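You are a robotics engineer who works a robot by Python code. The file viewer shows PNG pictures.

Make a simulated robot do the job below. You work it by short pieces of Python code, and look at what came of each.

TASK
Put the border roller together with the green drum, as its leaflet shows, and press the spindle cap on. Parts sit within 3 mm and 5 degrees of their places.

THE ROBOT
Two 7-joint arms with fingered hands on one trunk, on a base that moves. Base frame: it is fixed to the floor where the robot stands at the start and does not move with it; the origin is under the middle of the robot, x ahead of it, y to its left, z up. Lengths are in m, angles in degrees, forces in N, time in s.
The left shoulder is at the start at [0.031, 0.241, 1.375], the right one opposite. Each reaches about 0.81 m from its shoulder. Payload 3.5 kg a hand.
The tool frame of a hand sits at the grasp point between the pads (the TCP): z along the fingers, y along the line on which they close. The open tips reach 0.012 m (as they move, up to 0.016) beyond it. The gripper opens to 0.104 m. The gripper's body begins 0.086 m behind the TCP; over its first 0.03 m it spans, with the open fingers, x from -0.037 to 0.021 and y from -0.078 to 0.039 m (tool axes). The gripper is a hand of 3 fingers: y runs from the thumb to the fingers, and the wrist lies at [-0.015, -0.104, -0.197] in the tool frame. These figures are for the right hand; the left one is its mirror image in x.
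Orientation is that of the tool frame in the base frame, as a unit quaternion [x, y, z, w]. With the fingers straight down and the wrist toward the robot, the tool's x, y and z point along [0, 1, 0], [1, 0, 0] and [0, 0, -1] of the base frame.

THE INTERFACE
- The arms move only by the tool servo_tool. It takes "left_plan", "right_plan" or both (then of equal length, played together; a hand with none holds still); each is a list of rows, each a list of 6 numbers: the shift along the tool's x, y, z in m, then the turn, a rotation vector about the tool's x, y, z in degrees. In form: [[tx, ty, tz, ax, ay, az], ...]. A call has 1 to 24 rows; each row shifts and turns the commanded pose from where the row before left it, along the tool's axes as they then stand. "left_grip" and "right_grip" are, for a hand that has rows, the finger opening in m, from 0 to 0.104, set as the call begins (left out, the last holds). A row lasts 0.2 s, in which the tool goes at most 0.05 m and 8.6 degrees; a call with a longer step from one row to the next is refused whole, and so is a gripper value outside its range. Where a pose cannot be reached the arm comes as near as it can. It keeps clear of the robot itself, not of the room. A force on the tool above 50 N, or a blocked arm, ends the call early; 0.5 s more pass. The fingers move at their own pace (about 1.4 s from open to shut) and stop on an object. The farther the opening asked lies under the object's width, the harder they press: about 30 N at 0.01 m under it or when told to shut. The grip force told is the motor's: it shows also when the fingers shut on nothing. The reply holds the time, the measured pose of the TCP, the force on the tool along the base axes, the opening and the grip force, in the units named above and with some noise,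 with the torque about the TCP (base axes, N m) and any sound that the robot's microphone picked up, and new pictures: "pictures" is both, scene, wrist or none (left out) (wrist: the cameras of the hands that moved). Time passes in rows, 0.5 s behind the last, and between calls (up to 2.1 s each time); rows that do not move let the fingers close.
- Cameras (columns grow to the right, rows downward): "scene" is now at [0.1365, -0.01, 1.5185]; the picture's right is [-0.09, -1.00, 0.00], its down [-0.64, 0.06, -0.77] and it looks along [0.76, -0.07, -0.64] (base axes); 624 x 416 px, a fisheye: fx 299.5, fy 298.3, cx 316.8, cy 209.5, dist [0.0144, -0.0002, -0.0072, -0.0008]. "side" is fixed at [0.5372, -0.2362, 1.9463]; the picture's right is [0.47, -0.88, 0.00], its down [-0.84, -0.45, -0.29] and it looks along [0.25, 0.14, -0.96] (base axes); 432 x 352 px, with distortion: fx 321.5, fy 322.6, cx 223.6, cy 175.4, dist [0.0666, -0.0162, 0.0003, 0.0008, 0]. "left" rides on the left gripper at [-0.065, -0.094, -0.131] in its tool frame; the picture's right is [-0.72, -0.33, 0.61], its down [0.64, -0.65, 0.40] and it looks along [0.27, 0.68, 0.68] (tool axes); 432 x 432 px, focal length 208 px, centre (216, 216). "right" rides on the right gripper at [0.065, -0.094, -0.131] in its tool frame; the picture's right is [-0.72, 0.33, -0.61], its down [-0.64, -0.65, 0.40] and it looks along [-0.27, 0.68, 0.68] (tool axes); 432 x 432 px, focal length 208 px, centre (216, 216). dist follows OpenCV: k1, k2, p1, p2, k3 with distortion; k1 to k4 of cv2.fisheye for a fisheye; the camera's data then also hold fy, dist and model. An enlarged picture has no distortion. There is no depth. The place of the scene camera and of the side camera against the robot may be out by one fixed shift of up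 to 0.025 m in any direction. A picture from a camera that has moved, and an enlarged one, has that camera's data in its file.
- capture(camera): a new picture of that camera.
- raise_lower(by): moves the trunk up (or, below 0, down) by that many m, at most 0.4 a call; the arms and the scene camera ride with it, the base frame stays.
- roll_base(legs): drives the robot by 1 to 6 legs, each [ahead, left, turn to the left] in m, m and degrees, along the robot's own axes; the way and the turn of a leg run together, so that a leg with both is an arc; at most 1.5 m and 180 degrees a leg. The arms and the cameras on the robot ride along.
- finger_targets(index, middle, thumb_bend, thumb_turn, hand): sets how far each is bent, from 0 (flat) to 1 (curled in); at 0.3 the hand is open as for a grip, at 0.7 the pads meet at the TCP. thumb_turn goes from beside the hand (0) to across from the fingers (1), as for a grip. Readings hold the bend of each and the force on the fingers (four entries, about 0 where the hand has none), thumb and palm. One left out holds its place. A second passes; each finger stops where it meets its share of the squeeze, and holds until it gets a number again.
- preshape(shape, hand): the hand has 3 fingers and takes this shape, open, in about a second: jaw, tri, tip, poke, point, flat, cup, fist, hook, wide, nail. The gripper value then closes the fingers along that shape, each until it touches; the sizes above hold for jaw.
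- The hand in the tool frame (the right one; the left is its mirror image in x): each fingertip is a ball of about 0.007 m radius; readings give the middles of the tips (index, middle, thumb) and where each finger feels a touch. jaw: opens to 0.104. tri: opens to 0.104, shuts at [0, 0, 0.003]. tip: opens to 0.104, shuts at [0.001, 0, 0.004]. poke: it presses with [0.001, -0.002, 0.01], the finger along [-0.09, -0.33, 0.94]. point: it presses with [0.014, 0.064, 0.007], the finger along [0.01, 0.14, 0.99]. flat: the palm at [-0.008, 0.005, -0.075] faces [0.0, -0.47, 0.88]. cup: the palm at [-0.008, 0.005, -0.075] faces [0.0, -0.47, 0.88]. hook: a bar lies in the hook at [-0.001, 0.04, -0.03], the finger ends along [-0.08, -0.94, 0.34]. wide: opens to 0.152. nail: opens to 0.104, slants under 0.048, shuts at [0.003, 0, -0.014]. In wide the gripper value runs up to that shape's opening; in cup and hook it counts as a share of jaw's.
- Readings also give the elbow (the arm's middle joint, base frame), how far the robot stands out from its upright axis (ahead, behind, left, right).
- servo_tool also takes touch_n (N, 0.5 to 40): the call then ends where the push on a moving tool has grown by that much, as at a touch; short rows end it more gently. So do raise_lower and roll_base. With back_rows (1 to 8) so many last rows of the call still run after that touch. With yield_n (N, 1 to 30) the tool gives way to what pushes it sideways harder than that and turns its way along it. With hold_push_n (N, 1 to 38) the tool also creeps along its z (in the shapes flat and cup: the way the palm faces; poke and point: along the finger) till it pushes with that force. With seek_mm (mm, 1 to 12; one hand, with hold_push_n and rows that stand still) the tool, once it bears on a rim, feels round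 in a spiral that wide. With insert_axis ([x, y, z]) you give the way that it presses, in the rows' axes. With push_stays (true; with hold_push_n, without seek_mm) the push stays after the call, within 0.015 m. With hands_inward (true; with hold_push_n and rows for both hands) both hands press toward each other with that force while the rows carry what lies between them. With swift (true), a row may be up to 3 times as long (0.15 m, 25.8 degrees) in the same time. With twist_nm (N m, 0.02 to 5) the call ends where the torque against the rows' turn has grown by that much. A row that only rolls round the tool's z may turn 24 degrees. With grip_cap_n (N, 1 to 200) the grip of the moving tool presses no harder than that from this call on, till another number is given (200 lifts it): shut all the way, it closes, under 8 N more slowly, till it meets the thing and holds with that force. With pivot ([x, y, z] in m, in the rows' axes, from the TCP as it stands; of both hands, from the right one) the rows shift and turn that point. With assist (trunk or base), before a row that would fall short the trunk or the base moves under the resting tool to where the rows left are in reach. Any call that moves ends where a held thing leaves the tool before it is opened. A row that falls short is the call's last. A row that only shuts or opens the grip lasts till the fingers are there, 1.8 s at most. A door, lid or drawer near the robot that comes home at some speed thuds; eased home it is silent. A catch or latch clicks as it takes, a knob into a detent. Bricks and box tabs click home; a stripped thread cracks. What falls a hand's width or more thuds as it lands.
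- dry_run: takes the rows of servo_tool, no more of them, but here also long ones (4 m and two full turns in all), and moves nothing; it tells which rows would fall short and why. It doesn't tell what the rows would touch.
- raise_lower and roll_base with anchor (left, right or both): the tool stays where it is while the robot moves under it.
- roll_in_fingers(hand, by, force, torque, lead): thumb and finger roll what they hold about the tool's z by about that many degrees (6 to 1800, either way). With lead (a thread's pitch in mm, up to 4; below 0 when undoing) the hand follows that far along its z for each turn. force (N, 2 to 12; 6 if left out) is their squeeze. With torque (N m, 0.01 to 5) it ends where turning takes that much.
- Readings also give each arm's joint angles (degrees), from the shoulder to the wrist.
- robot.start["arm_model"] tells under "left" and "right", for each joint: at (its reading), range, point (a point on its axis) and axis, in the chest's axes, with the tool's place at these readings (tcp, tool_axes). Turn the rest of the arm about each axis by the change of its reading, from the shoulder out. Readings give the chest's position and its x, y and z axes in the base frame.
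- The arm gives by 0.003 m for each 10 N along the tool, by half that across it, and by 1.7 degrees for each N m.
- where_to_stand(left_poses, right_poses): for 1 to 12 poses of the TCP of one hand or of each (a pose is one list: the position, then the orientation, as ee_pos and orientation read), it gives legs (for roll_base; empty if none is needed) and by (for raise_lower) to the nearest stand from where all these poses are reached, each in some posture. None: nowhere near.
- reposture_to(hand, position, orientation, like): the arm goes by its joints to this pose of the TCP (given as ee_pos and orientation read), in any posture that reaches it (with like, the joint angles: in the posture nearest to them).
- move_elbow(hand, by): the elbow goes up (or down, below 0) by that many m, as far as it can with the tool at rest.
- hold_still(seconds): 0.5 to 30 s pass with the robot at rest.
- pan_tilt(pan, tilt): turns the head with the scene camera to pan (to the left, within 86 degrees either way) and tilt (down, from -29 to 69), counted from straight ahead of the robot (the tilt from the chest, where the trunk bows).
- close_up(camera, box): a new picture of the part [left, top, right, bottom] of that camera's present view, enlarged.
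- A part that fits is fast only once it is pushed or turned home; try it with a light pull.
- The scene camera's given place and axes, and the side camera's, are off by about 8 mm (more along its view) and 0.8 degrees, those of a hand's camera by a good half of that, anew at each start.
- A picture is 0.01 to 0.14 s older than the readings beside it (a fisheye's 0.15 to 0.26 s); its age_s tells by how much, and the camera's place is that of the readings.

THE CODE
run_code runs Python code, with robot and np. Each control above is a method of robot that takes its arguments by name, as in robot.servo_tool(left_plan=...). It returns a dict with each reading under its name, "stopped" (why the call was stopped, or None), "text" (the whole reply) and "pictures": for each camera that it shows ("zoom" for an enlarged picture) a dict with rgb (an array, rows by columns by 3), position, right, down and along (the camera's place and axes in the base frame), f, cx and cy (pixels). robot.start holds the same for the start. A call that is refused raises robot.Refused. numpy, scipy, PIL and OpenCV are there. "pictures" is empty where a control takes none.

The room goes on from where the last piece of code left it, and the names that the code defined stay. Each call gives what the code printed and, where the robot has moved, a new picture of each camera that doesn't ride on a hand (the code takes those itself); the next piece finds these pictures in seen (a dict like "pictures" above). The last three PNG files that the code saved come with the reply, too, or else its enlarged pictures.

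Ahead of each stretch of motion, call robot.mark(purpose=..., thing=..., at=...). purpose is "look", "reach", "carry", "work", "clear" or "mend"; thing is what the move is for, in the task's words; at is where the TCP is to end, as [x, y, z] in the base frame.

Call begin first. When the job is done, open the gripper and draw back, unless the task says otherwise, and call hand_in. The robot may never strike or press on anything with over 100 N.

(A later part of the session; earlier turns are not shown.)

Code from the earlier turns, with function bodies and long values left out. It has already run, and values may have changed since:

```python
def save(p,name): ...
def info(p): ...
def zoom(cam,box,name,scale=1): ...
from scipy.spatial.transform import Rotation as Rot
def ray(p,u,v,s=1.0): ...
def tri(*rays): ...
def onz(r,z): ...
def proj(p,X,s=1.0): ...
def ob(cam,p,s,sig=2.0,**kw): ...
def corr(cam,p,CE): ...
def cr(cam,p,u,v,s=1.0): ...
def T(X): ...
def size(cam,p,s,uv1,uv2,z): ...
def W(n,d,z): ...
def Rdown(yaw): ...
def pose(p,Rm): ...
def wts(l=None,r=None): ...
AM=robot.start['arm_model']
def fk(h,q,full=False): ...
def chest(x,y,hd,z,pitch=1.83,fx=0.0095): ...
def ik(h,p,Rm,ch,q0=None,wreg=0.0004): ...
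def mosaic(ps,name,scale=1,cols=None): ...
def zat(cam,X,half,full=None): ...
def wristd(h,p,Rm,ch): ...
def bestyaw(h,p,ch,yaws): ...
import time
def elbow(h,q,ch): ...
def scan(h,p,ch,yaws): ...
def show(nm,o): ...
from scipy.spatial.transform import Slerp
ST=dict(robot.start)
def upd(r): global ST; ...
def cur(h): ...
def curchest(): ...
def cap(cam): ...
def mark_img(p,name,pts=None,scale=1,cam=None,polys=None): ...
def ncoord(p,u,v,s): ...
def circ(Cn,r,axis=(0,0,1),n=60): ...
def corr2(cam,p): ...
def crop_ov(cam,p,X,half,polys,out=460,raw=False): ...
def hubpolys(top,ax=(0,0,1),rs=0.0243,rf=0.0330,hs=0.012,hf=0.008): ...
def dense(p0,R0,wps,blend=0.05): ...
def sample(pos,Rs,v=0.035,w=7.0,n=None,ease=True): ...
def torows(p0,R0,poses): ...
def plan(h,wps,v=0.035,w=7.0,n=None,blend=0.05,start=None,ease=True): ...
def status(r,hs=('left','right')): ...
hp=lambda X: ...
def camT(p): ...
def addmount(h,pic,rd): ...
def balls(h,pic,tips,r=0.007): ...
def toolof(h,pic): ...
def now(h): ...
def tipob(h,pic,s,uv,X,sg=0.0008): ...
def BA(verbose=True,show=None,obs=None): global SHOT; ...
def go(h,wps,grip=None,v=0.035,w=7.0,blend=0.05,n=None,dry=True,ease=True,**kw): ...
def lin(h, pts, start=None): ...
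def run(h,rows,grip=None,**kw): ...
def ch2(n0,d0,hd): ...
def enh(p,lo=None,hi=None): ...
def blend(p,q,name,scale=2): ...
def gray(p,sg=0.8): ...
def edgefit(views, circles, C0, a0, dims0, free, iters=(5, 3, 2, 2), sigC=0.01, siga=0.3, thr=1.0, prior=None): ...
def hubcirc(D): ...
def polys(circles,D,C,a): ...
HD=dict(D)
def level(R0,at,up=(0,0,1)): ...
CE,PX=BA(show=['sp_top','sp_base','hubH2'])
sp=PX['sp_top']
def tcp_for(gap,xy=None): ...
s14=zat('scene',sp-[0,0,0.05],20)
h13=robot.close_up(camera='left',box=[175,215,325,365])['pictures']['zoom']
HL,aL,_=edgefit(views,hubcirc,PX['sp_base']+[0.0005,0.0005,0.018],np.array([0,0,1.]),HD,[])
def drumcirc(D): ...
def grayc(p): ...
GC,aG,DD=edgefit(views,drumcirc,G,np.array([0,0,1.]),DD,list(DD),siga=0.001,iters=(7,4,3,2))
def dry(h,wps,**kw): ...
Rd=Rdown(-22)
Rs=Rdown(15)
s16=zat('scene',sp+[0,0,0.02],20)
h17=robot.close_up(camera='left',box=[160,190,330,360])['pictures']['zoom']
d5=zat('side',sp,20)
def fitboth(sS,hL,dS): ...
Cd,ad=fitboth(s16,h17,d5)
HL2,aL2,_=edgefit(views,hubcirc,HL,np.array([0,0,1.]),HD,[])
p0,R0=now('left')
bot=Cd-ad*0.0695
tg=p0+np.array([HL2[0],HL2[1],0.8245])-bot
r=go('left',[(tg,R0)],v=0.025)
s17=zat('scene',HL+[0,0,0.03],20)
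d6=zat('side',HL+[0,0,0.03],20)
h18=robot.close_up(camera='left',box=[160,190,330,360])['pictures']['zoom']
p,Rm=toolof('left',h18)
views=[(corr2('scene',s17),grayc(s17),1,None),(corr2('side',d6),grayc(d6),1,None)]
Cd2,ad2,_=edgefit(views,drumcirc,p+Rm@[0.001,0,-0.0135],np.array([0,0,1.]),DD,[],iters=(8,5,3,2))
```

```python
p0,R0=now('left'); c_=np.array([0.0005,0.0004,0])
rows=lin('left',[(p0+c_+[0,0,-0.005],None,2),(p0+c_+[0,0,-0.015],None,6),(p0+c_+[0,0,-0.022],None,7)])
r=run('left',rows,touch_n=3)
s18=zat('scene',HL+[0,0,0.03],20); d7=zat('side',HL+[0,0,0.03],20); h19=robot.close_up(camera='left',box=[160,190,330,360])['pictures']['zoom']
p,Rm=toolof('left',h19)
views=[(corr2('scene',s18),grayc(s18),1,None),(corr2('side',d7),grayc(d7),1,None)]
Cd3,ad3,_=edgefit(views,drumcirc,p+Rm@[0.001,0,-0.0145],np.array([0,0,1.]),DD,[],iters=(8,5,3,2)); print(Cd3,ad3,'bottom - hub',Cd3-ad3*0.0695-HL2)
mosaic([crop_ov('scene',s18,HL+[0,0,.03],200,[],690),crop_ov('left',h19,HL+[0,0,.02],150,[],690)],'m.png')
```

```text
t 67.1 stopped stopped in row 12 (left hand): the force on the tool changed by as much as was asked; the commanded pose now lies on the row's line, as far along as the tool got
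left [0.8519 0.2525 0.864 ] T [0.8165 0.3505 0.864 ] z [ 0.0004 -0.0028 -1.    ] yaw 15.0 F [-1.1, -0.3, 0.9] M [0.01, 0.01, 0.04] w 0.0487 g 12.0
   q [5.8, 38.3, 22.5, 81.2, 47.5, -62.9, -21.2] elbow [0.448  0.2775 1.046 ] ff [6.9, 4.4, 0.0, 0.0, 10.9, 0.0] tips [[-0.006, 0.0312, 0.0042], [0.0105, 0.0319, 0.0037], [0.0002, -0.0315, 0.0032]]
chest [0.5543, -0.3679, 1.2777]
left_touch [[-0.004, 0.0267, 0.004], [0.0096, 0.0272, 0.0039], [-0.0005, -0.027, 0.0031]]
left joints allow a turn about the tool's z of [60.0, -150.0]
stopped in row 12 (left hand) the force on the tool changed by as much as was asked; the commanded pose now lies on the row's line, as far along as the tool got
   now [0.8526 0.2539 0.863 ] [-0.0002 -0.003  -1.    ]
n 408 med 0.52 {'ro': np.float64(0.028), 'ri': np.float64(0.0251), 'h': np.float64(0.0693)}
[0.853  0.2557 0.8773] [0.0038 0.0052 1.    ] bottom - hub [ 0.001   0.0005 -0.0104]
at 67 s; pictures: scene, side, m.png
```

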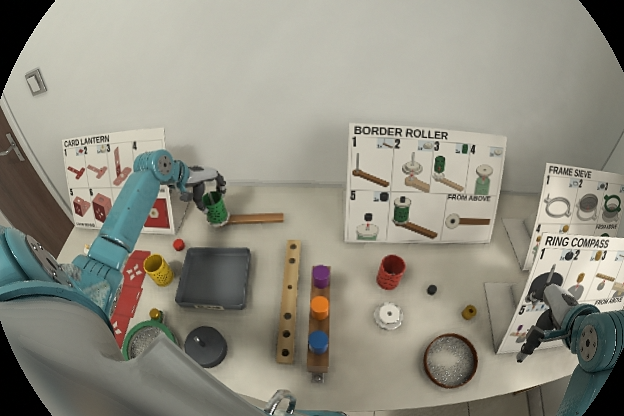

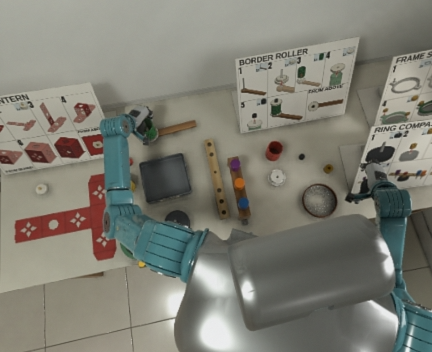

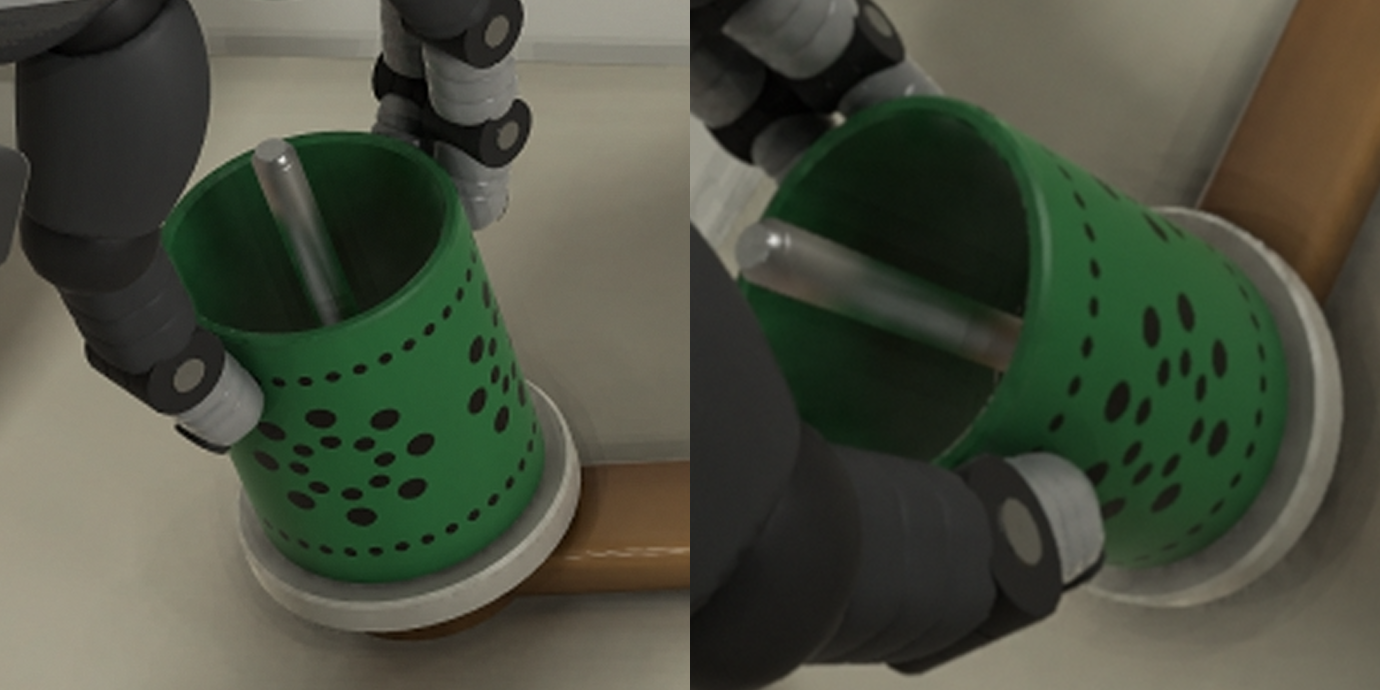

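```python
def vfk(h,Q):
    m=AM[h]; N=len(Q); Rm=np.tile(np.eye(3),(N,1,1)); t=np.zeros((N,3)); P=[];A=[]
    for i in range(7):
        a=np.array(m['axis'][i]);a=a/np.linalg.norm(a);p=np.array(m['point'][i])
        P.append(Rm@p+t);A.append(Rm@a)
        Ri=Rot.from_rotvec(np.radians(Q[:,i]-m['at'][i])[:,None]*a).as_matrix()
        t=np.einsum('nij,nj->ni',Rm,p-Ri@p)+t; Rm=Rm@Ri
    return Rm@np.array(m['tcp'])+t,Rm@np.array(m['tool_axes']).T,np.stack(P,1),np.stack(A,1)
def vik(h,Pw,Rw,ch,Q,it=40):
    cp,cR=ch; pl=(Pw-cp)@cR; Rl=cR.T@Rw
    lo,hi=np.array(AM[h]['range']).T; mid=(lo+hi)/2; half=(hi-lo)/2; Q=Q.copy()
    for k in range(it):
        p,Rm,P,A=vfk(h,Q)
        e=np.hstack([pl-p,0.2*Rot.from_matrix(Rl@Rm.transpose(0,2,1)).as_rotvec()])
        J=np.concatenate([np.cross(A,p[:,None]-P),0.2*A],2).transpose(0,2,1)
        Ji=J.transpose(0,2,1)@np.linalg.inv(J@J.transpose(0,2,1)+2e-4*np.eye(6))
        g=-0.15*((Q-mid)/half)**5*(k<it-4)
        dq=np.einsum('nij,nj->ni',Ji,e)+g-np.einsum('nij,nj->ni',Ji@J,g)
        dq*=np.minimum(1,0.3/np.abs(dq).max(1))[:,None]
        Q=np.clip(Q+np.degrees(dq),lo,hi)
    p,Rm,P,A=vfk(h,Q)
    er=np.linalg.norm(pl-p,axis=1)+0.2*Rot.from_matrix(Rl@Rm.transpose(0,2,1)).magnitude()
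    return Q,er,np.minimum(Q-lo,hi-Q).min(1),P[:,3]@cR.T+cp,P[:,5]@cR.T+cp
ch=curchest(); bx,by,bh=ST['robot x, y, heading']; Rb=Rot.from_euler('z',bh,degrees=True).as_matrix()
rng=np.random.default_rng(0); N=6000
def hand_frames(x):
    H=np.stack([x[:,0],x[:,1],x[:,2]],1)@Rb.T+[bx,by,0]
    az,el=np.radians(x[:,3]),np.radians(x[:,4])
    a=np.stack([np.cos(el)*np.cos(az),np.cos(el)*np.sin(az),np.sin(el)],1)
    f=np.stack([np.sin(az),-np.cos(az),0*az],1); u=np.cross(f,a)
    def fr(z,roll):
        y=np.cos(roll)[:,None]*f+np.sin(roll)[:,None]*u
        return Rb@np.stack([np.cross(y,z),y,z],2)
    return H,fr(a,np.radians(x[:,5])),fr(-a,np.radians(x[:,5]+x[:,6]))
X=np.stack([rng.uniform(.36,.52,N),rng.uniform(-.05,.22,N),rng.uniform(1.0,1.2,N),rng.uniform(40,130,N),rng.uniform(-30,50,N),rng.uniform(-90,110,N),rng.choice([-1,1],N)*rng.uniform(72,108,N)],1)
H,RR,RL=hand_frames(X)
A_=PX['hubA']
qR0=vik('right',A_[None],Rdown(50)[None],ch,np.array([ST['right_joint angles']],float),80); print(qR0)
t0=time.time()
qR,eR,mR,elR,wR=vik('right',H,RR,ch,np.tile(qR0[0],(N,1)),50)
qL,eL,mL,elL,wL=vik('left',H,RL,ch,np.tile(np.array(ST['left_joint angles'],float),(N,1)),50); print(time.time()-t0)
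aR=np.degrees(Rot.from_matrix(RR@Rdown(50).T).magnitude()); aLr=np.degrees(Rot.from_matrix(RL@Rdown(15).T).magnitude())
camR=H+RR@[0.065,-0.094,-0.131]; camL=H+RL@[-0.065,-0.094,-0.131]
zmin=np.min([elR[:,2],elL[:,2],wR[:,2],wL[:,2],camR[:,2]+.03,camL[:,2]+.03],0)
ok=(eR<0.002)&(eL<0.002)&(zmin>0.96)
sc=np.minimum(np.minimum(mR,mL),30)-0.15*(aR+aLr)
for i in np.argsort(-np.where(ok,sc,-999))[:14]:
    print(X[i].round(2),'m',mR[i].round(),mL[i].round(),'rot',aR[i].round(),aLr[i].round(),'zmin',zmin[i].round(2),qR[i].round(),qL[i].round())
```

```text
(array([[ 28.9784,   9.0609, -58.589 ,  87.5138,  13.2168, -58.0497,  20.5997]]), array([0.]), array([32.0609]), array([[ 0.7591, -0.5979,  1.0079]]), array([[ 0.8779, -0.3446,  0.9975]]))
8.218157052993774
[  0.43   0.01   1.05  70.28 -12.92  59.64 -84.09] m 38.0 34.0 rot 77.0 103.0 zmin 0.99 [ 23.  35. -54. 106.  39.  21.  27.] [ 16.  11. -14.  96.  92. -63.  46.]
[  0.47   0.12   1.05  68.56 -27.8   59.75 -82.58] m 34.0 33.0 rot 62.0 118.0 zmin 0.98 [ 25.  11. -48. 101.  23. -11.  27.] [ 22.  12.   1.  73. 110. -82.  34.]
[  0.5   -0.02   1.15  74.81  11.2   58.38 -79.07] m 54.0 39.0 rot 101.0 79.0 zmin 1.02 [ 43.  31. -66.  89.  49.  48.  42.] [ 42.  16. -24. 101.  69. -67.  71.]
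[  0.49   0.     1.08  66.34  -6.73  65.23 -86.27] m 50.0 34.0 rot 83.0 97.0 zmin 1.0 [ 32.  30. -57.  94.  38.  31.  29.] [ 32.  11. -16.  83.  92. -68.  42.]
[  0.5    0.14   1.16  70.76   0.82  65.68 -87.86] m 31.0 37.0 rot 91.0 89.0 zmin 1.04 [ 41.   8. -58.  84.  40.  26.  24.] [ 37.  28.  -7.  92.  98. -78.  54.]
[  0.45   0.08   1.19  68.8   11.23  64.96 -84.82] m 36.0 34.0 rot 101.0 79.0 zmin 1.01 [ 28.  13. -50. 100.  33.  30.  26.] [ 40.  31. -16. 110.  89. -73.  68.]
[   0.4     0.13    1.02   66.    -20.28   64.75 -101.72] m 33.0 33.0 rot 70.0 111.0 zmin 0.98 [ 11.  10. -49. 102.  10.   5.  27.] [ 13.  23.  -5.  87. 109. -82.  46.]
[  0.46   0.05   1.06  58.52 -25.84  66.24 -93.61] m 33.0 32.0 rot 64.0 116.0 zmin 0.99 [ 16.  17. -41. 111.  12.  -9.  31.] [ 30.  10. -10.  68. 109. -83.  38.]
[  0.49   0.09   1.1   77.87  -2.61  60.04 -76.7 ] m 44.0 40.0 rot 88.0 93.0 zmin 1.01 [ 46.  21. -72.  85.  47.  36.  33.] [ 22.  17.  -4. 100.  88. -66.  47.]
[  0.38  -0.01   1.06  68.1   -0.92  59.05 -94.89] m 36.0 30.0 rot 89.0 91.0 zmin 0.96 [  8.  33. -48. 108.  28.  35.  32.] [ 17.  19. -22. 114.  76. -67.  73.]
[  0.5   -0.04   1.17  75.33 -17.9   46.24 -73.27] m 30.0 31.0 rot 72.0 108.0 zmin 1.03 [ 32.  37. -35. 114.  75. -12.  17.] [ 33.   8. -21.  95.  84. -55.  69.]
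[  0.43  -0.03   1.05  74.3  -21.5   54.81 -89.9 ] m 31.0 31.0 rot 68.0 112.0 zmin 0.99 [ 27.  46. -58. 113.  51.  14.  25.] [ 14.   8. -18.  96.  91. -59.  56.]
[  0.51   0.06   1.19  55.81 -14.45  75.42 -99.75] m 34.0 32.0 rot 76.0 105.0 zmin 1.02 [ 31.  13. -39. 110.  17.  -9.  28.] [ 49.  16. -14.  72. 107. -83.  52.]
[  0.39   0.15   1.04  73.78 -21.32  67.31 -86.32] m 37.0 38.0 rot 70.0 111.0 zmin 0.98 [ 22.  14. -58. 102.  24.   4.  20.] [  2.  15.   8.  95. 111. -77.  31.]
at 67 s; pictures: none, as the robot has not moved
```

```python
xh=np.array([[0.45,0.08,1.09,72,-3,68,-88]]); H,RR,RL=[v[0] for v in hand_frames(xh)]
print(T(H),RR,RL,sep='\n')
Ra=Rdown(85); A_=PX['hubA']; pL,R_L=now('left'); pR,R_R=now('right'); ax=RR[:,2]
def rowsof(p0,R0,poses): return torows(p0,R0,[(np.array(p,float),Rm) for p,Rm in poses])
Rmid=Slerp([0,1],Rot.from_matrix([Ra,RR]))(0.5).as_matrix()
Rp=[(A_+[0,0,0.06],Ra),(A_+[0,0,-0.017],Ra),(A_+[0,0,0.10],Ra),((A_+H)/2+[0,0,0.05],Rmid),(H,RR),(H,RR),(H-0.06*ax,RR),(H-0.06*ax,RR),(H-0.06*ax,RR)]
Lp=[(pL+[0,0,0.08],R_L),(pL+[0,0,0.08],R_L),(pL+[0,0,0.08],R_L),((pL+H)/2+[0,0,0.08],Slerp([0,1],Rot.from_matrix([R_L,RL]))(0.6).as_matrix()),(H+0.06*ax,RL),(H,RL),(H,RL),(H+0.05*ax,RL),(pL+[0,0,0.10],R_L)]
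print(robot.dry_run(left_plan=rowsof(pL,R_L,Lp),right_plan=rowsof(pR,R_R,Rp))['text'])
```

```text
[0.5987 0.7717 1.09  ]
[[-0.9174  0.3777  0.1252]
 [ 0.1357  0.0012  0.9908]
 [ 0.3741  0.9259 -0.0523]]
[[-0.3455  0.93   -0.1252]
 [-0.0059 -0.1355 -0.9908]
 [-0.9384 -0.3416  0.0523]]
every row is in reach
left fingertips at the last pose, as now bent (base frame): [[0.884, 0.254, 0.96], [0.881, 0.27, 0.96], [0.822, 0.243, 0.961]]
right fingertips at the last pose, as now bent (base frame): [[0.961, -0.266, 1.15], [0.977, -0.268, 1.145], [0.923, -0.268, 1.039]]
at 67 s; pictures: scene, side
```

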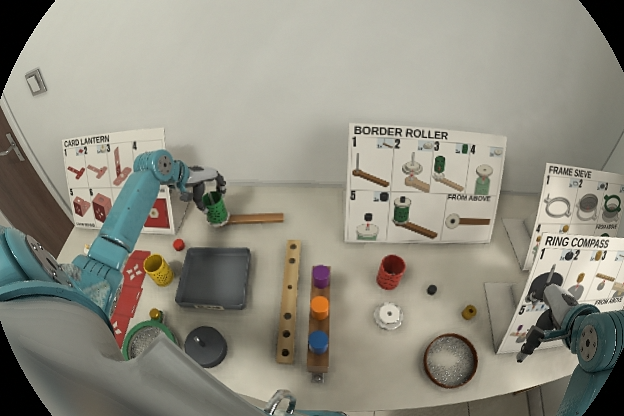

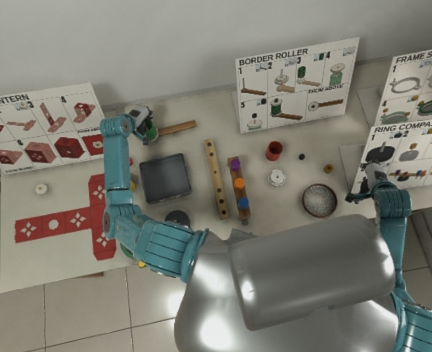

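```python
p0,R0=now('left')
robot.mark(purpose='clear',thing='green drum',at=[float(p0[0]),float(p0[1]),0.94])
rows=lin('left',[(p0,None,1),(p0+[0,0,0.004],None,1),(p0+[0,0,0.025],None,1),(p0+[0,0,0.055],None,1),(p0+[0,0,0.075],None,1)])
r=run('left',rows,grip=0.082)
s19=zat('scene',HL+[0,0,0.03],20); sA=zat('scene',A_,20); dA=zat('side',A_,20)
views=[(corr2('scene',sA),gray(sA),1,None),(corr2('side',dA),gray(dA),1,None)]
CA,aA,_=edgefit(views,hubcirc,A_,np.array([0,0,1.]),HD,[],siga=0.002); print('hubA',CA,A_)
robot.mark(purpose='reach',thing='upper end disc of the border roller',at=[float(A_[0]),float(A_[1]),0.785])
r=upd(robot.preshape(shape='nail',hand='right'))
r=go('right',[(W(0.52,0.84,0.93),Rdown(65)),([A_[0],A_[1],0.885],Ra),([A_[0],A_[1],0.83],Ra)],grip=0.056,v=0.035,blend=0.04)
Rc=cap('right'); mark_img(Rc,'a.png',PX,2,'right')
r1=robot.close_up(camera='right',box=[105,190,275,360])['pictures']['zoom']; mark_img(r1,'b.png',PX,2.5,'right',polys=balls('right',r1,[ST['right_fingertips'][i] for i in(0,2)]))
mark_img(s19,'c.png',None,1.2)
```

```text
t 69.5 stopped None
left [0.8523 0.2513 0.9383] T [0.816  0.3517 0.9383] z [ 0.0016 -0.0012 -1.    ] yaw 15.0 F [0.5, -0.4, 0.0] M [0.0, 0.0, -0.01] w 0.0823 g 0.1
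   q [5.7, 43.3, 25.4, 90.9, 49.2, -73.0, -14.1] elbow [0.4606 0.2637 1.067 ] ff [0.0, 0.1, 0.1, 0.0, 0.0, 0.0] tips [[-0.0055, 0.048, 0.0037], [0.0116, 0.0481, 0.0045], [0.0008, -0.0491, 0.0033]]
chest [0.5544, -0.3678, 1.2777]
left joints allow a turn about the tool's z of [80.0, -170.0]
   now [0.8529 0.2519 0.9383] [ 0.0003 -0.002  -1.    ]
n 655 med 0.5 {'rs': np.float64(0.0243), 'c': np.float64(0.0021), 'cr': np.float64(0.002), 'rh': np.float64(0.0054), 'rf': np.float64(0.0327), 'cf': np.float64(0.001), 'hs': np.float64(0.0098), 'hf': np.float64(0.0079)}
hubA [ 0.9325 -0.256   0.8039] [ 0.9335 -0.255   0.8002]
t 73.9 stopped None
right [ 0.9323 -0.2552  0.8315] T [0.5537 0.7923 0.8315] z [ 0.0039 -0.0022 -1.    ] yaw 85.2 F [-0.8, 0.2, 0.2] M [0.03, 0.0, 0.01] w 0.0563 g 0.1
   q [34.4, 9.4, -51.9, 84.2, 45.2, -62.9, -28.1] elbow [0.2242 0.9626 1.0242] ff [0.1, 0.1, 0.0, 0.0, 0.0, 0.0] tips [[-0.0001, 0.0347, -0.0076], [-0.0082, -0.0047, -0.047], [-0.0003, -0.0349, -0.0088]]
chest [0.5544, -0.3678, 1.2774]
right joints allow a turn about the tool's z of [60.0, -70.0]
   now [ 0.9332 -0.2551  0.8318] err [-0.0003 -0.0001  0.0018] rot err [-0.04 -0.18  0.05] rows 14
at 74 s; pictures: scene, side, a.png, b.png, c.png
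```

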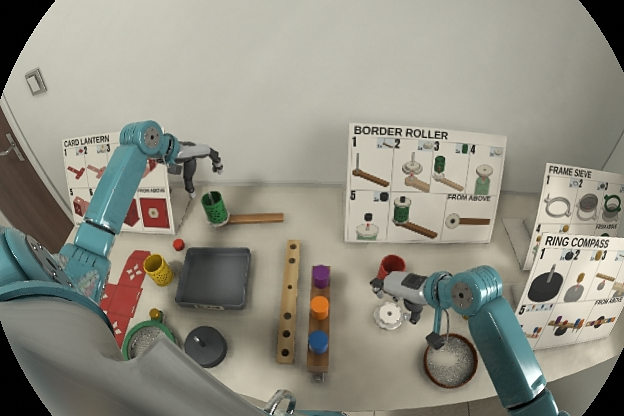

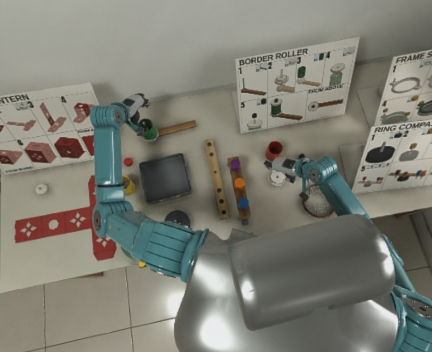

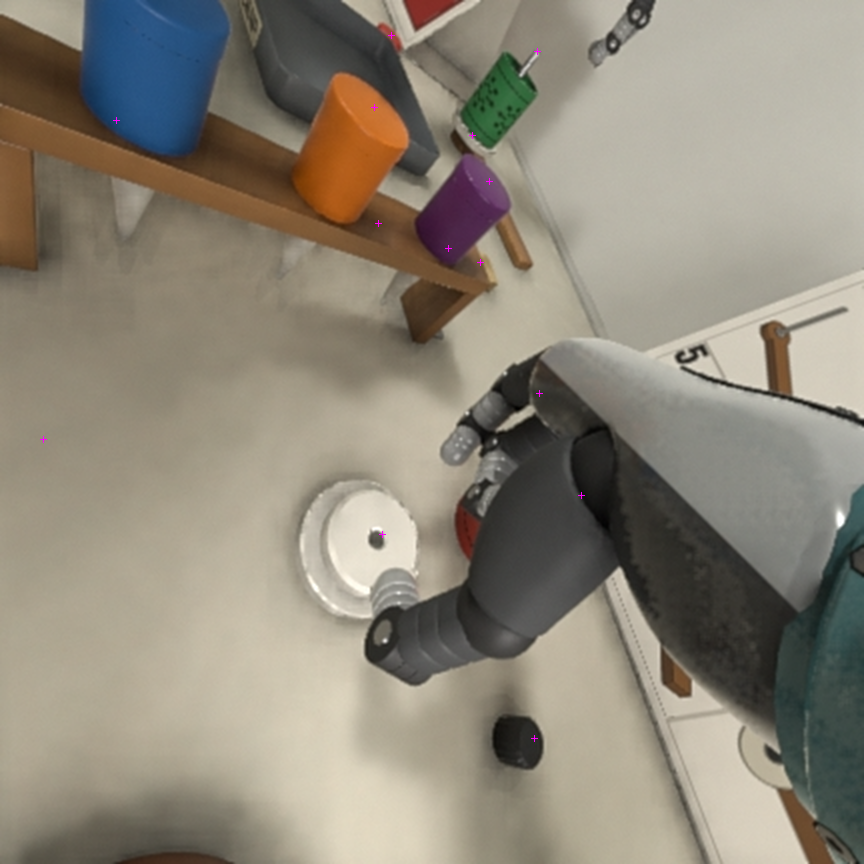

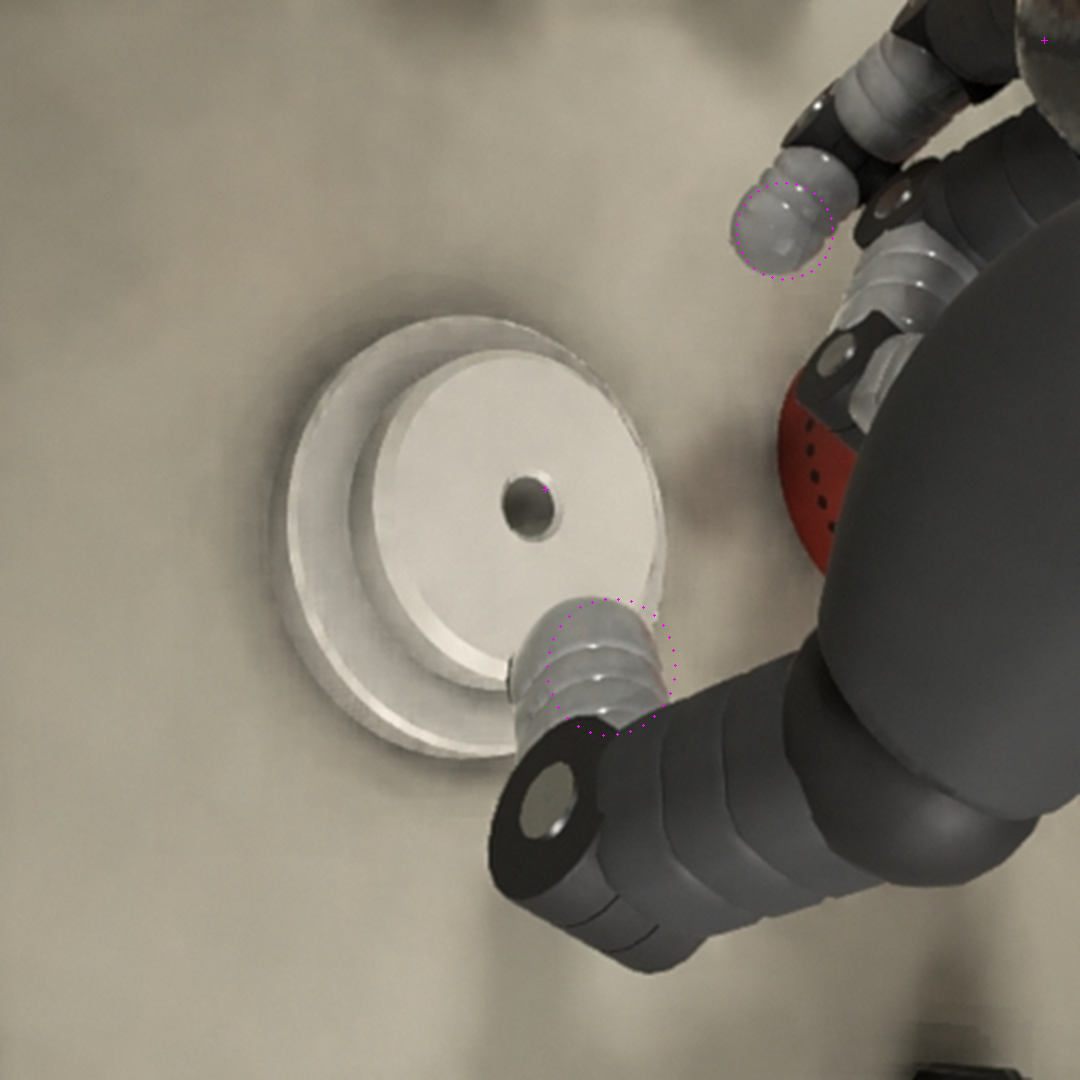

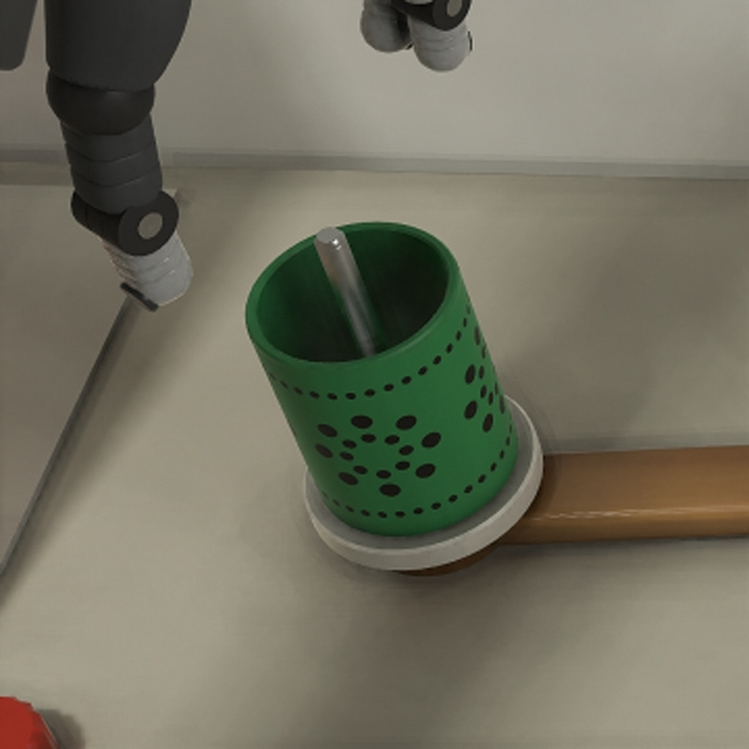

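```python
tipob('right',r1,2.5,(778,226),(0.0,0.0347,-0.008),0.0008)
tipob('right',r1,2.5,(593,669),(0.0,-0.035,-0.009),0.0012)
ob('right',r1,2.5,sig=3,hubA=(533,505))
r2=zat('right',PX['cap'],30,Rc); r3=zat('right',sp-[0,0,0.04],35,Rc); sA2=zat('scene',A_,20)
mark_img(r2,'a.png',PX,2,'right'); mark_img(r3,'b.png',PX,2,'right'); mark_img(sA2,'c.png',PX,1.5,'scene')
```

```text
at 74 s; pictures: a.png, b.png, c.png
```

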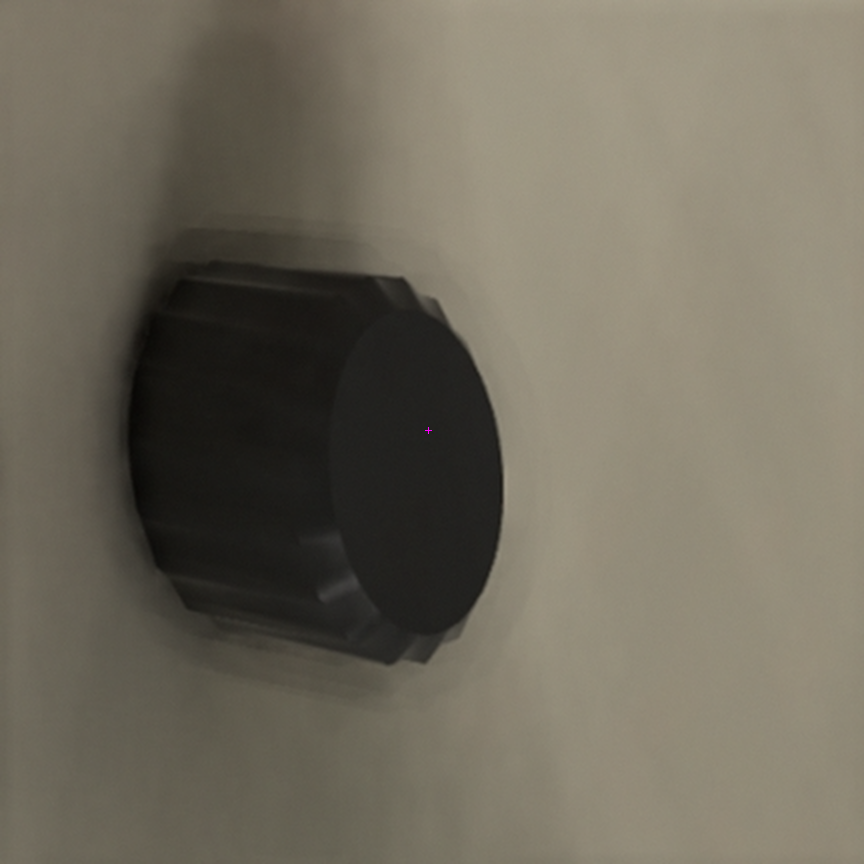

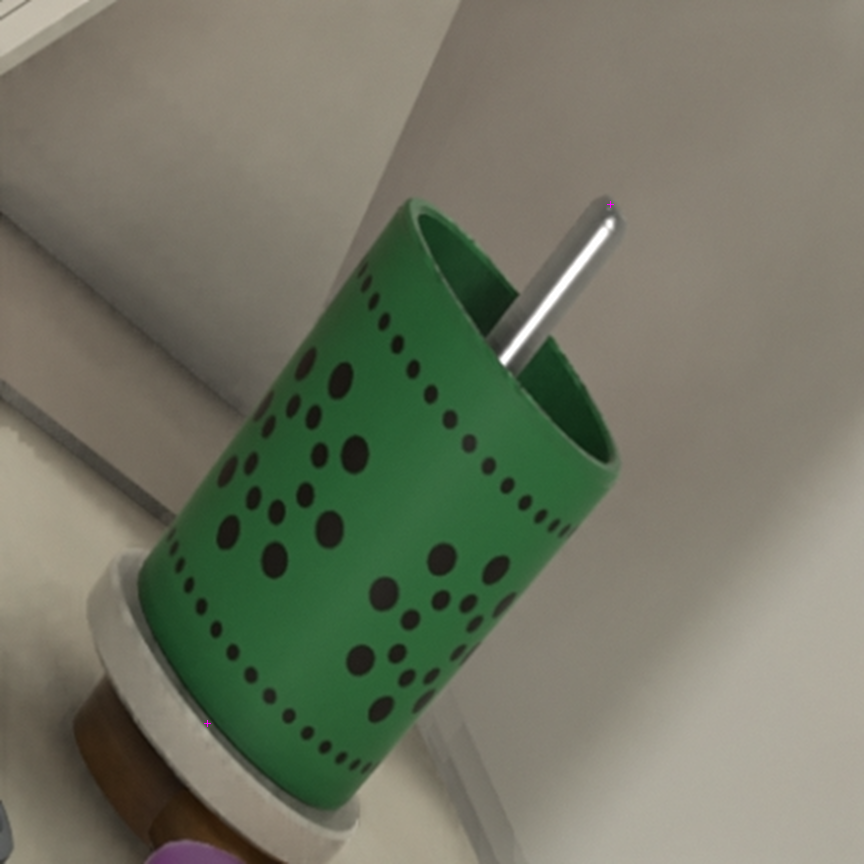

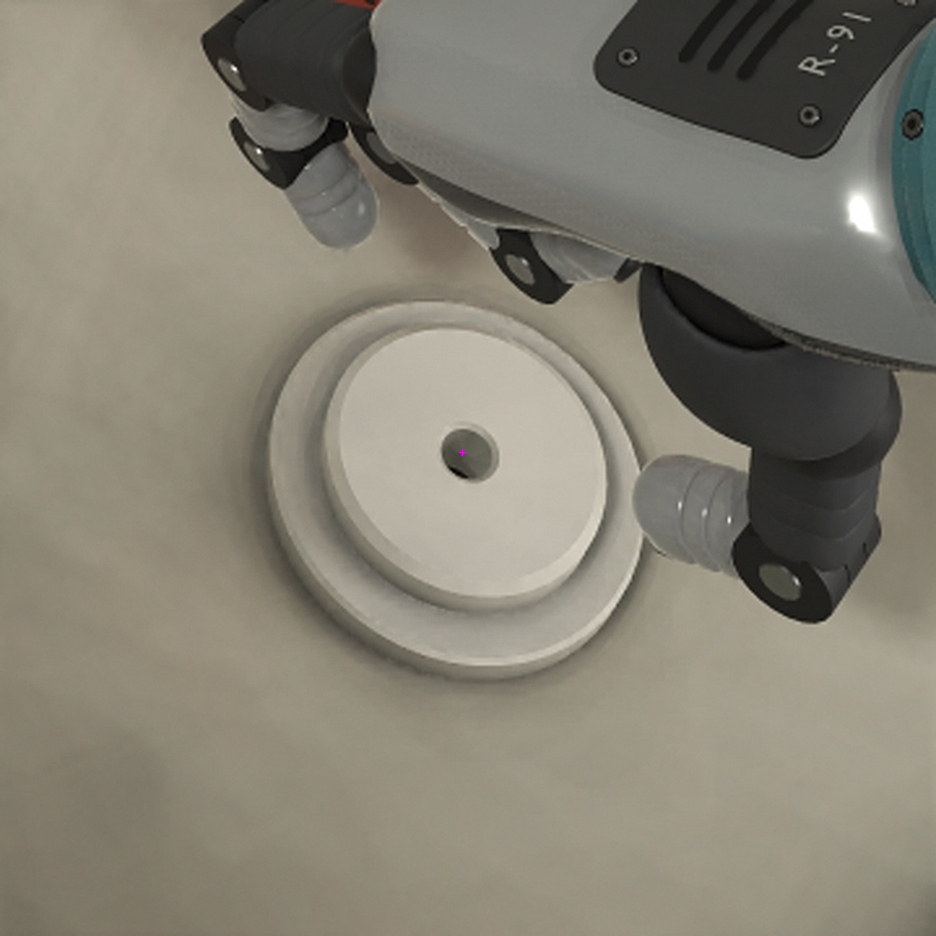

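```python
ob('right',r2,2,sig=4,cap=(417,471)); ob('scene',sA2,1.5,hubA=(469,453)); ob('right',r3,2,sig=3,sp_top2=(614,206))
ob('scene',s19,1.2,sp_top2=(329,234)); ob('scene',s14,1.5,sp_top2=(410,306)); ob('left',h13,2,sig=3,sp_top2=(365,333))
SN=[0.07,0.0007]
CE,PX=BA(show=['hubA','cap','sp_top','sp_top2']); A_=PX['hubA']
p,Rm=toolof('right',r1); print('hub in tool',Rm.T@(A_-p))
tgt=A_-Ra@[0.0005,-0.0003,0]
rows=lin('right',[([tgt[0],tgt[1],0.803],Ra,6),([tgt[0],tgt[1],0.793],None,3),([tgt[0],tgt[1],0.783],None,9)])
r=run('right',rows,grip=0.0545,touch_n=3)
r4=robot.close_up(camera='right',box=[150,190,280,320])['pictures']['zoom']; sA3=zat('scene',A_,20)
mosaic([r4,crop_ov('scene',sA3,A_,216,[],432)],'m.png',1.6)
```

```text
scene [0.0253 0.0614 0.915 ] [ 0.0001 -0.0001 -0.0016] sd [0.09 0.09 0.07] [0.0016 0.0029 0.0031]
side [-0.0931 -0.1843 -0.181 ] [ 0.0001 -0.0005 -0.0005] sd [0.13 0.12 0.06] [0.0027 0.0028 0.004 ]
left [0.0355 0.3982 0.3311] [ 0.0036 -0.0059  0.0023] sd [0.08 0.1  0.08] [0.0005 0.0005 0.0009]
right [-0.2692 -0.0491 -0.0576] [ 0.0028 -0.0027 -0.0022] sd [0.11 0.1  0.09] [0.0006 0.0008 0.0011]
shift [ 0.0029 -0.0086  0.0074]
cap [ 1.0532 -0.3026  0.7971] [0.0008 0.0006 0.0012] [0.6163 0.906  0.7971]
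hubA [ 0.9337 -0.2557  0.7999] [0.0006 0.0005 0.001 ] [0.5545 0.7935 0.7999]
sp_top [0.8515 0.2542 0.8983] [0.0007 0.0007 0.0011] [0.8173 0.3489 0.8983]
sp_top2 [0.8524 0.2559 0.8986] [0.0009 0.0014 0.0016] [0.819  0.3482 0.8986]
rms 0.48310274290467814 cost 51.12810900323114 [('scene', 'fstl', array([-0.6, -2.5])), ('scene', 'hubH2', array([-0. ,  2.3]))]
extra [ 0.4 -0.1  0.   0.1 -0.1  0.   0.2  0.7 -0.3  0.1  0.8 -0.   0.5  0.   0.   0.1 -0.1  0.8 -0.3  0.1 -0.2 -0.1 -1.1] shot rms 0.34091766943487345
hub in tool [-0.0005 -0.0005  0.0319]
t 77.6 stopped stopped in row 16 (right hand): the force on the tool changed by as much as was asked; the commanded pose now lies on the row's line, as far along as the tool got
right [ 0.9333 -0.2549  0.7886] T [0.5547 0.7927 0.7886] z [ 0.0039 -0.0022 -1.    ] yaw 85.1 F [-0.4, -0.1, 0.1] M [-0.01, 0.0, -0.03] w 0.0546 g 0.1
   q [33.0, 7.6, -52.8, 75.5, 46.1, -56.2, -33.6] elbow [0.2254 0.951  1.0192] ff [0.0, 0.0, 0.1, 0.0, 0.8, 0.0] tips [[-0.0001, 0.0345, -0.0089], [-0.0082, -0.0047, -0.047], [0.0001, -0.0353, -0.0104]]
chest [0.5543, -0.3678, 1.2774]
right_touch [None, None, [-0.0035, -0.0317, -0.0005]]
right joints allow a turn about the tool's z of [50.0, -50.0]
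stopped in row 16 (right hand) the force on the tool changed by as much as was asked; the commanded pose now lies on the row's line, as far along as the tool got
   now [ 0.9346 -0.2545  0.7873] [ 0.0046 -0.0021 -1.    ]
at 78 s; pictures: scene, side, m.png
```

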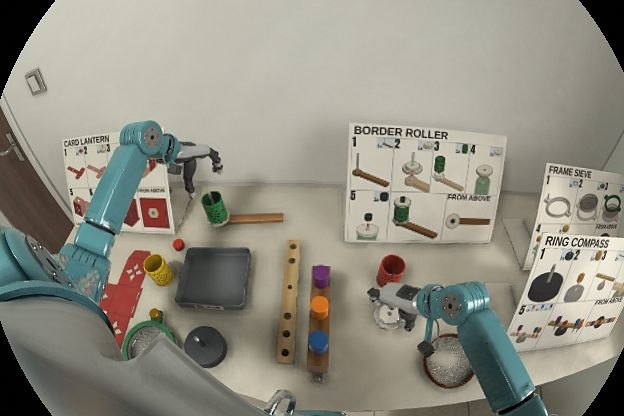

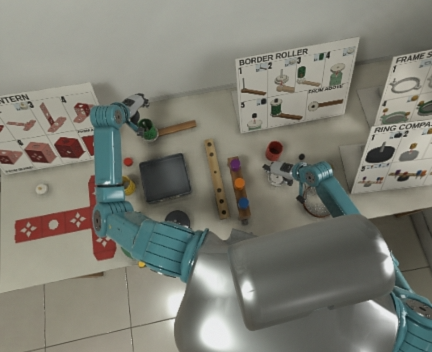

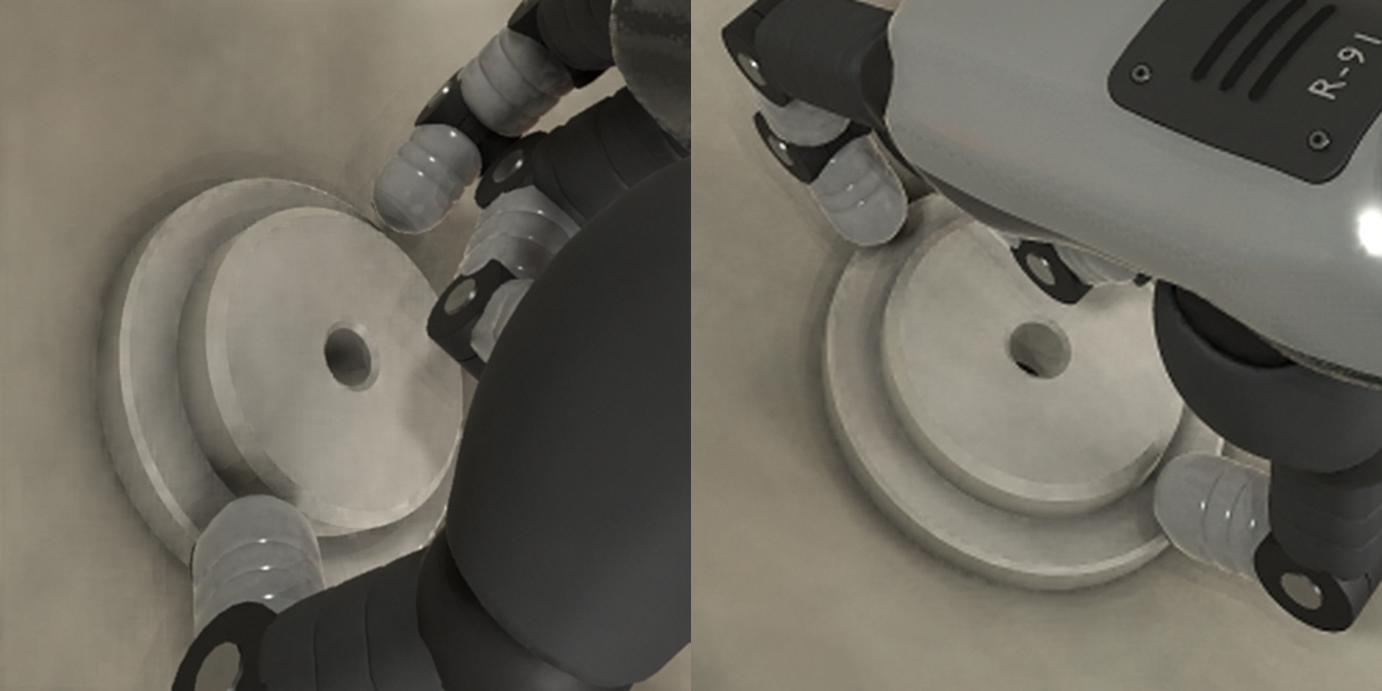

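```python
r=run('right',[[0]*6]*8,grip=0.050,hold_push_n=6,grip_cap_n=6)
r5=robot.close_up(camera='right',box=[150,190,280,320])['pictures']['zoom']; sA3=zat('scene',A_,20)
mosaic([r5,crop_ov('scene',sA3,A_,216,[],432)],'m.png',1.6)
```

```text
t 79.9 stopped None
right [ 0.9342 -0.2552  0.7843] T [0.5552 0.7935 0.7843] z [ 0.0022  0.0039 -1.    ] yaw 85.0 F [-0.1, -0.6, 4.5] M [-0.09, 0.03, 0.0] w 0.05 g 2.2
   q [32.9, 7.5, -52.6, 74.3, 46.8, -55.3, -34.7] elbow [0.2254 0.951  1.0192] ff [1.9, 0.1, 0.0, 0.1, 5.5, 0.0] tips [[0.0006, 0.0304, -0.0131], [-0.0089, -0.0033, -0.056], [0.0003, -0.031, -0.013]]
chest [0.5542, -0.3679, 1.2774]
left_mean force [0.0, 0.04, 0.07]
right_mean force [-0.26, -0.76, 4.72]
right_touch [[0.0025, 0.0259, -0.0097], None, [-0.0021, -0.0252, -0.0075]]
right joints allow a turn about the tool's z of [50.0, -50.0]
   now [ 0.9357 -0.2556  0.783 ] [ 0.0009  0.0031 -1.    ]
at 80 s; pictures: scene, side, m.png
```

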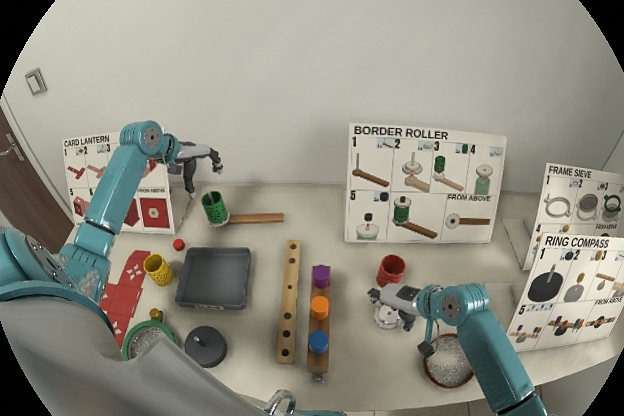

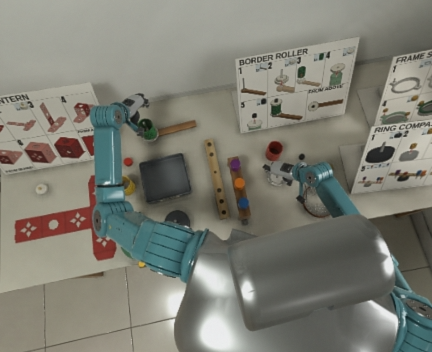

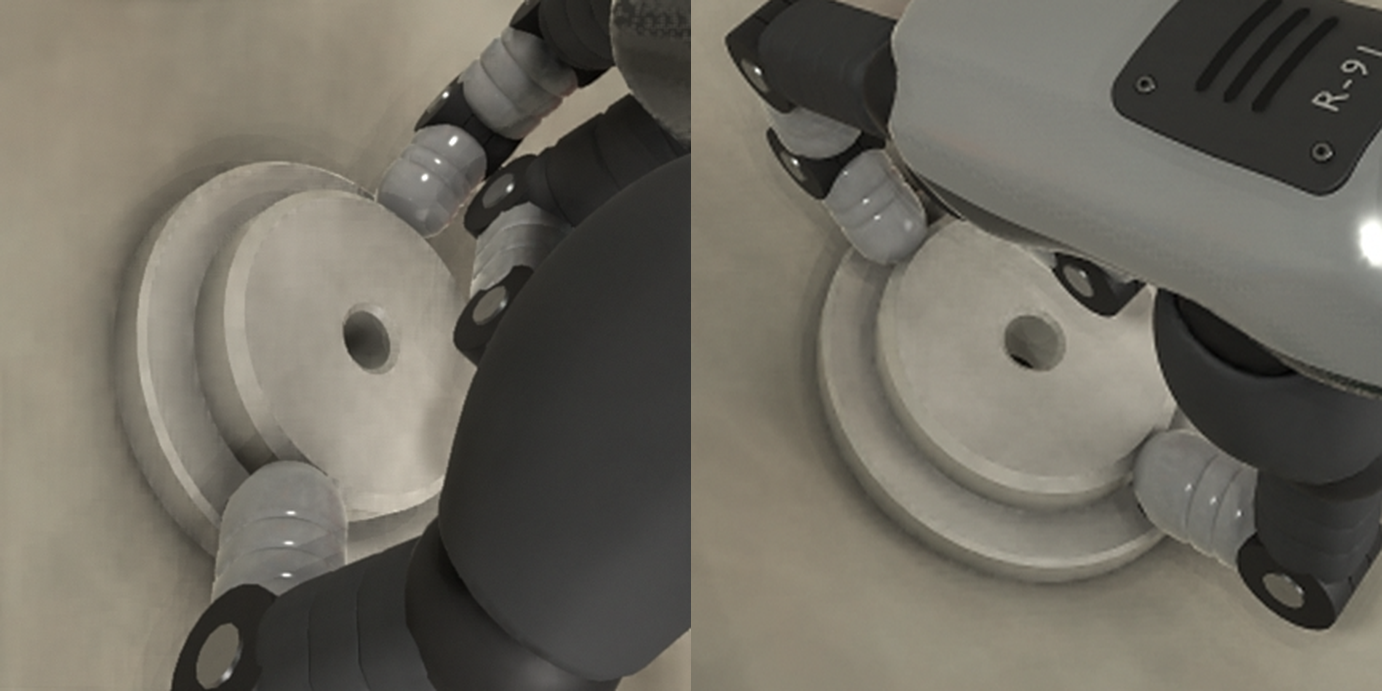

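```python
r=run('right',[[0]*6]*4,grip=0.03,hold_push_n=5,grip_cap_n=6)
r6=robot.close_up(camera='right',box=[150,190,280,320])['pictures']['zoom']
assert r['right_gripper_force']>4
robot.mark(purpose='carry',thing='upper end disc, to the left hand to turn it over',at=[float(x) for x in H])
r=run('right',[[0,0,-z,0,0,0] for z in [0.001,0.001,0.002,0.003,0.004,0.005,0.007,0.008]])
r7=robot.close_up(camera='right',box=[150,190,280,320])['pictures']['zoom']
blend(r6,r7,'a.png')
```

```text
t 81.1 stopped None
right [ 0.9346 -0.2546  0.7822] T [0.5559 0.7933 0.7822] z [ 0.0023  0.0059 -1.    ] yaw 85.0 F [0.4, 0.0, 3.0] M [0.02, -0.01, 0.04] w 0.0437 g 5.7
   q [32.9, 7.3, -52.6, 73.8, 47.0, -54.9, -35.1] elbow [0.2238 0.9478 1.0183] ff [9.1, 0.0, 0.1, 0.0, 9.4, 0.1] tips [[0.0016, 0.0292, -0.0142], [-0.0091, -0.0015, -0.0584], [0.0014, -0.0283, -0.0156]]
chest [0.5543, -0.3678, 1.2774]
left_mean force [-0.12, 0.07, 0.11]
right_mean force [0.34, -0.52, 3.65]
right_touch [[0.0021, 0.0251, -0.0132], None, [0.0005, -0.0242, -0.0131]]
right joints allow a turn about the tool's z of [50.0, -50.0]
   now [ 0.9361 -0.2552  0.7814] [ 0.0007  0.0068 -1.    ]
t 83.0 stopped None
right [ 0.9324 -0.2554  0.8118] T [0.5537 0.7925 0.8118] z [ 0.0003  0.006  -1.    ] yaw 85.0 F [-0.8, 0.3, -0.9] M [-0.02, 0.04, 0.04] w 0.0437 g 6.4
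   q [33.6, 8.9, -52.1, 80.4, 46.1, -59.7, -30.8] elbow [0.225  0.9561 1.0219] ff [8.0, 0.0, 0.1, 0.0, 8.2, 0.0] tips [[0.0016, 0.0292, -0.0142], [-0.0091, -0.0015, -0.0584], [0.0017, -0.0291, -0.0146]]
chest [0.5544, -0.3678, 1.2774]
right_touch [[0.0016, 0.0255, -0.0147], None, [0.0005, -0.024, -0.0125]]
right joints allow a turn about the tool's z of [60.0, -60.0]
   now [ 0.9339 -0.2568  0.8112] [-0.0037  0.0021 -1.    ]
at 83 s; pictures: scene, side, a.png
```

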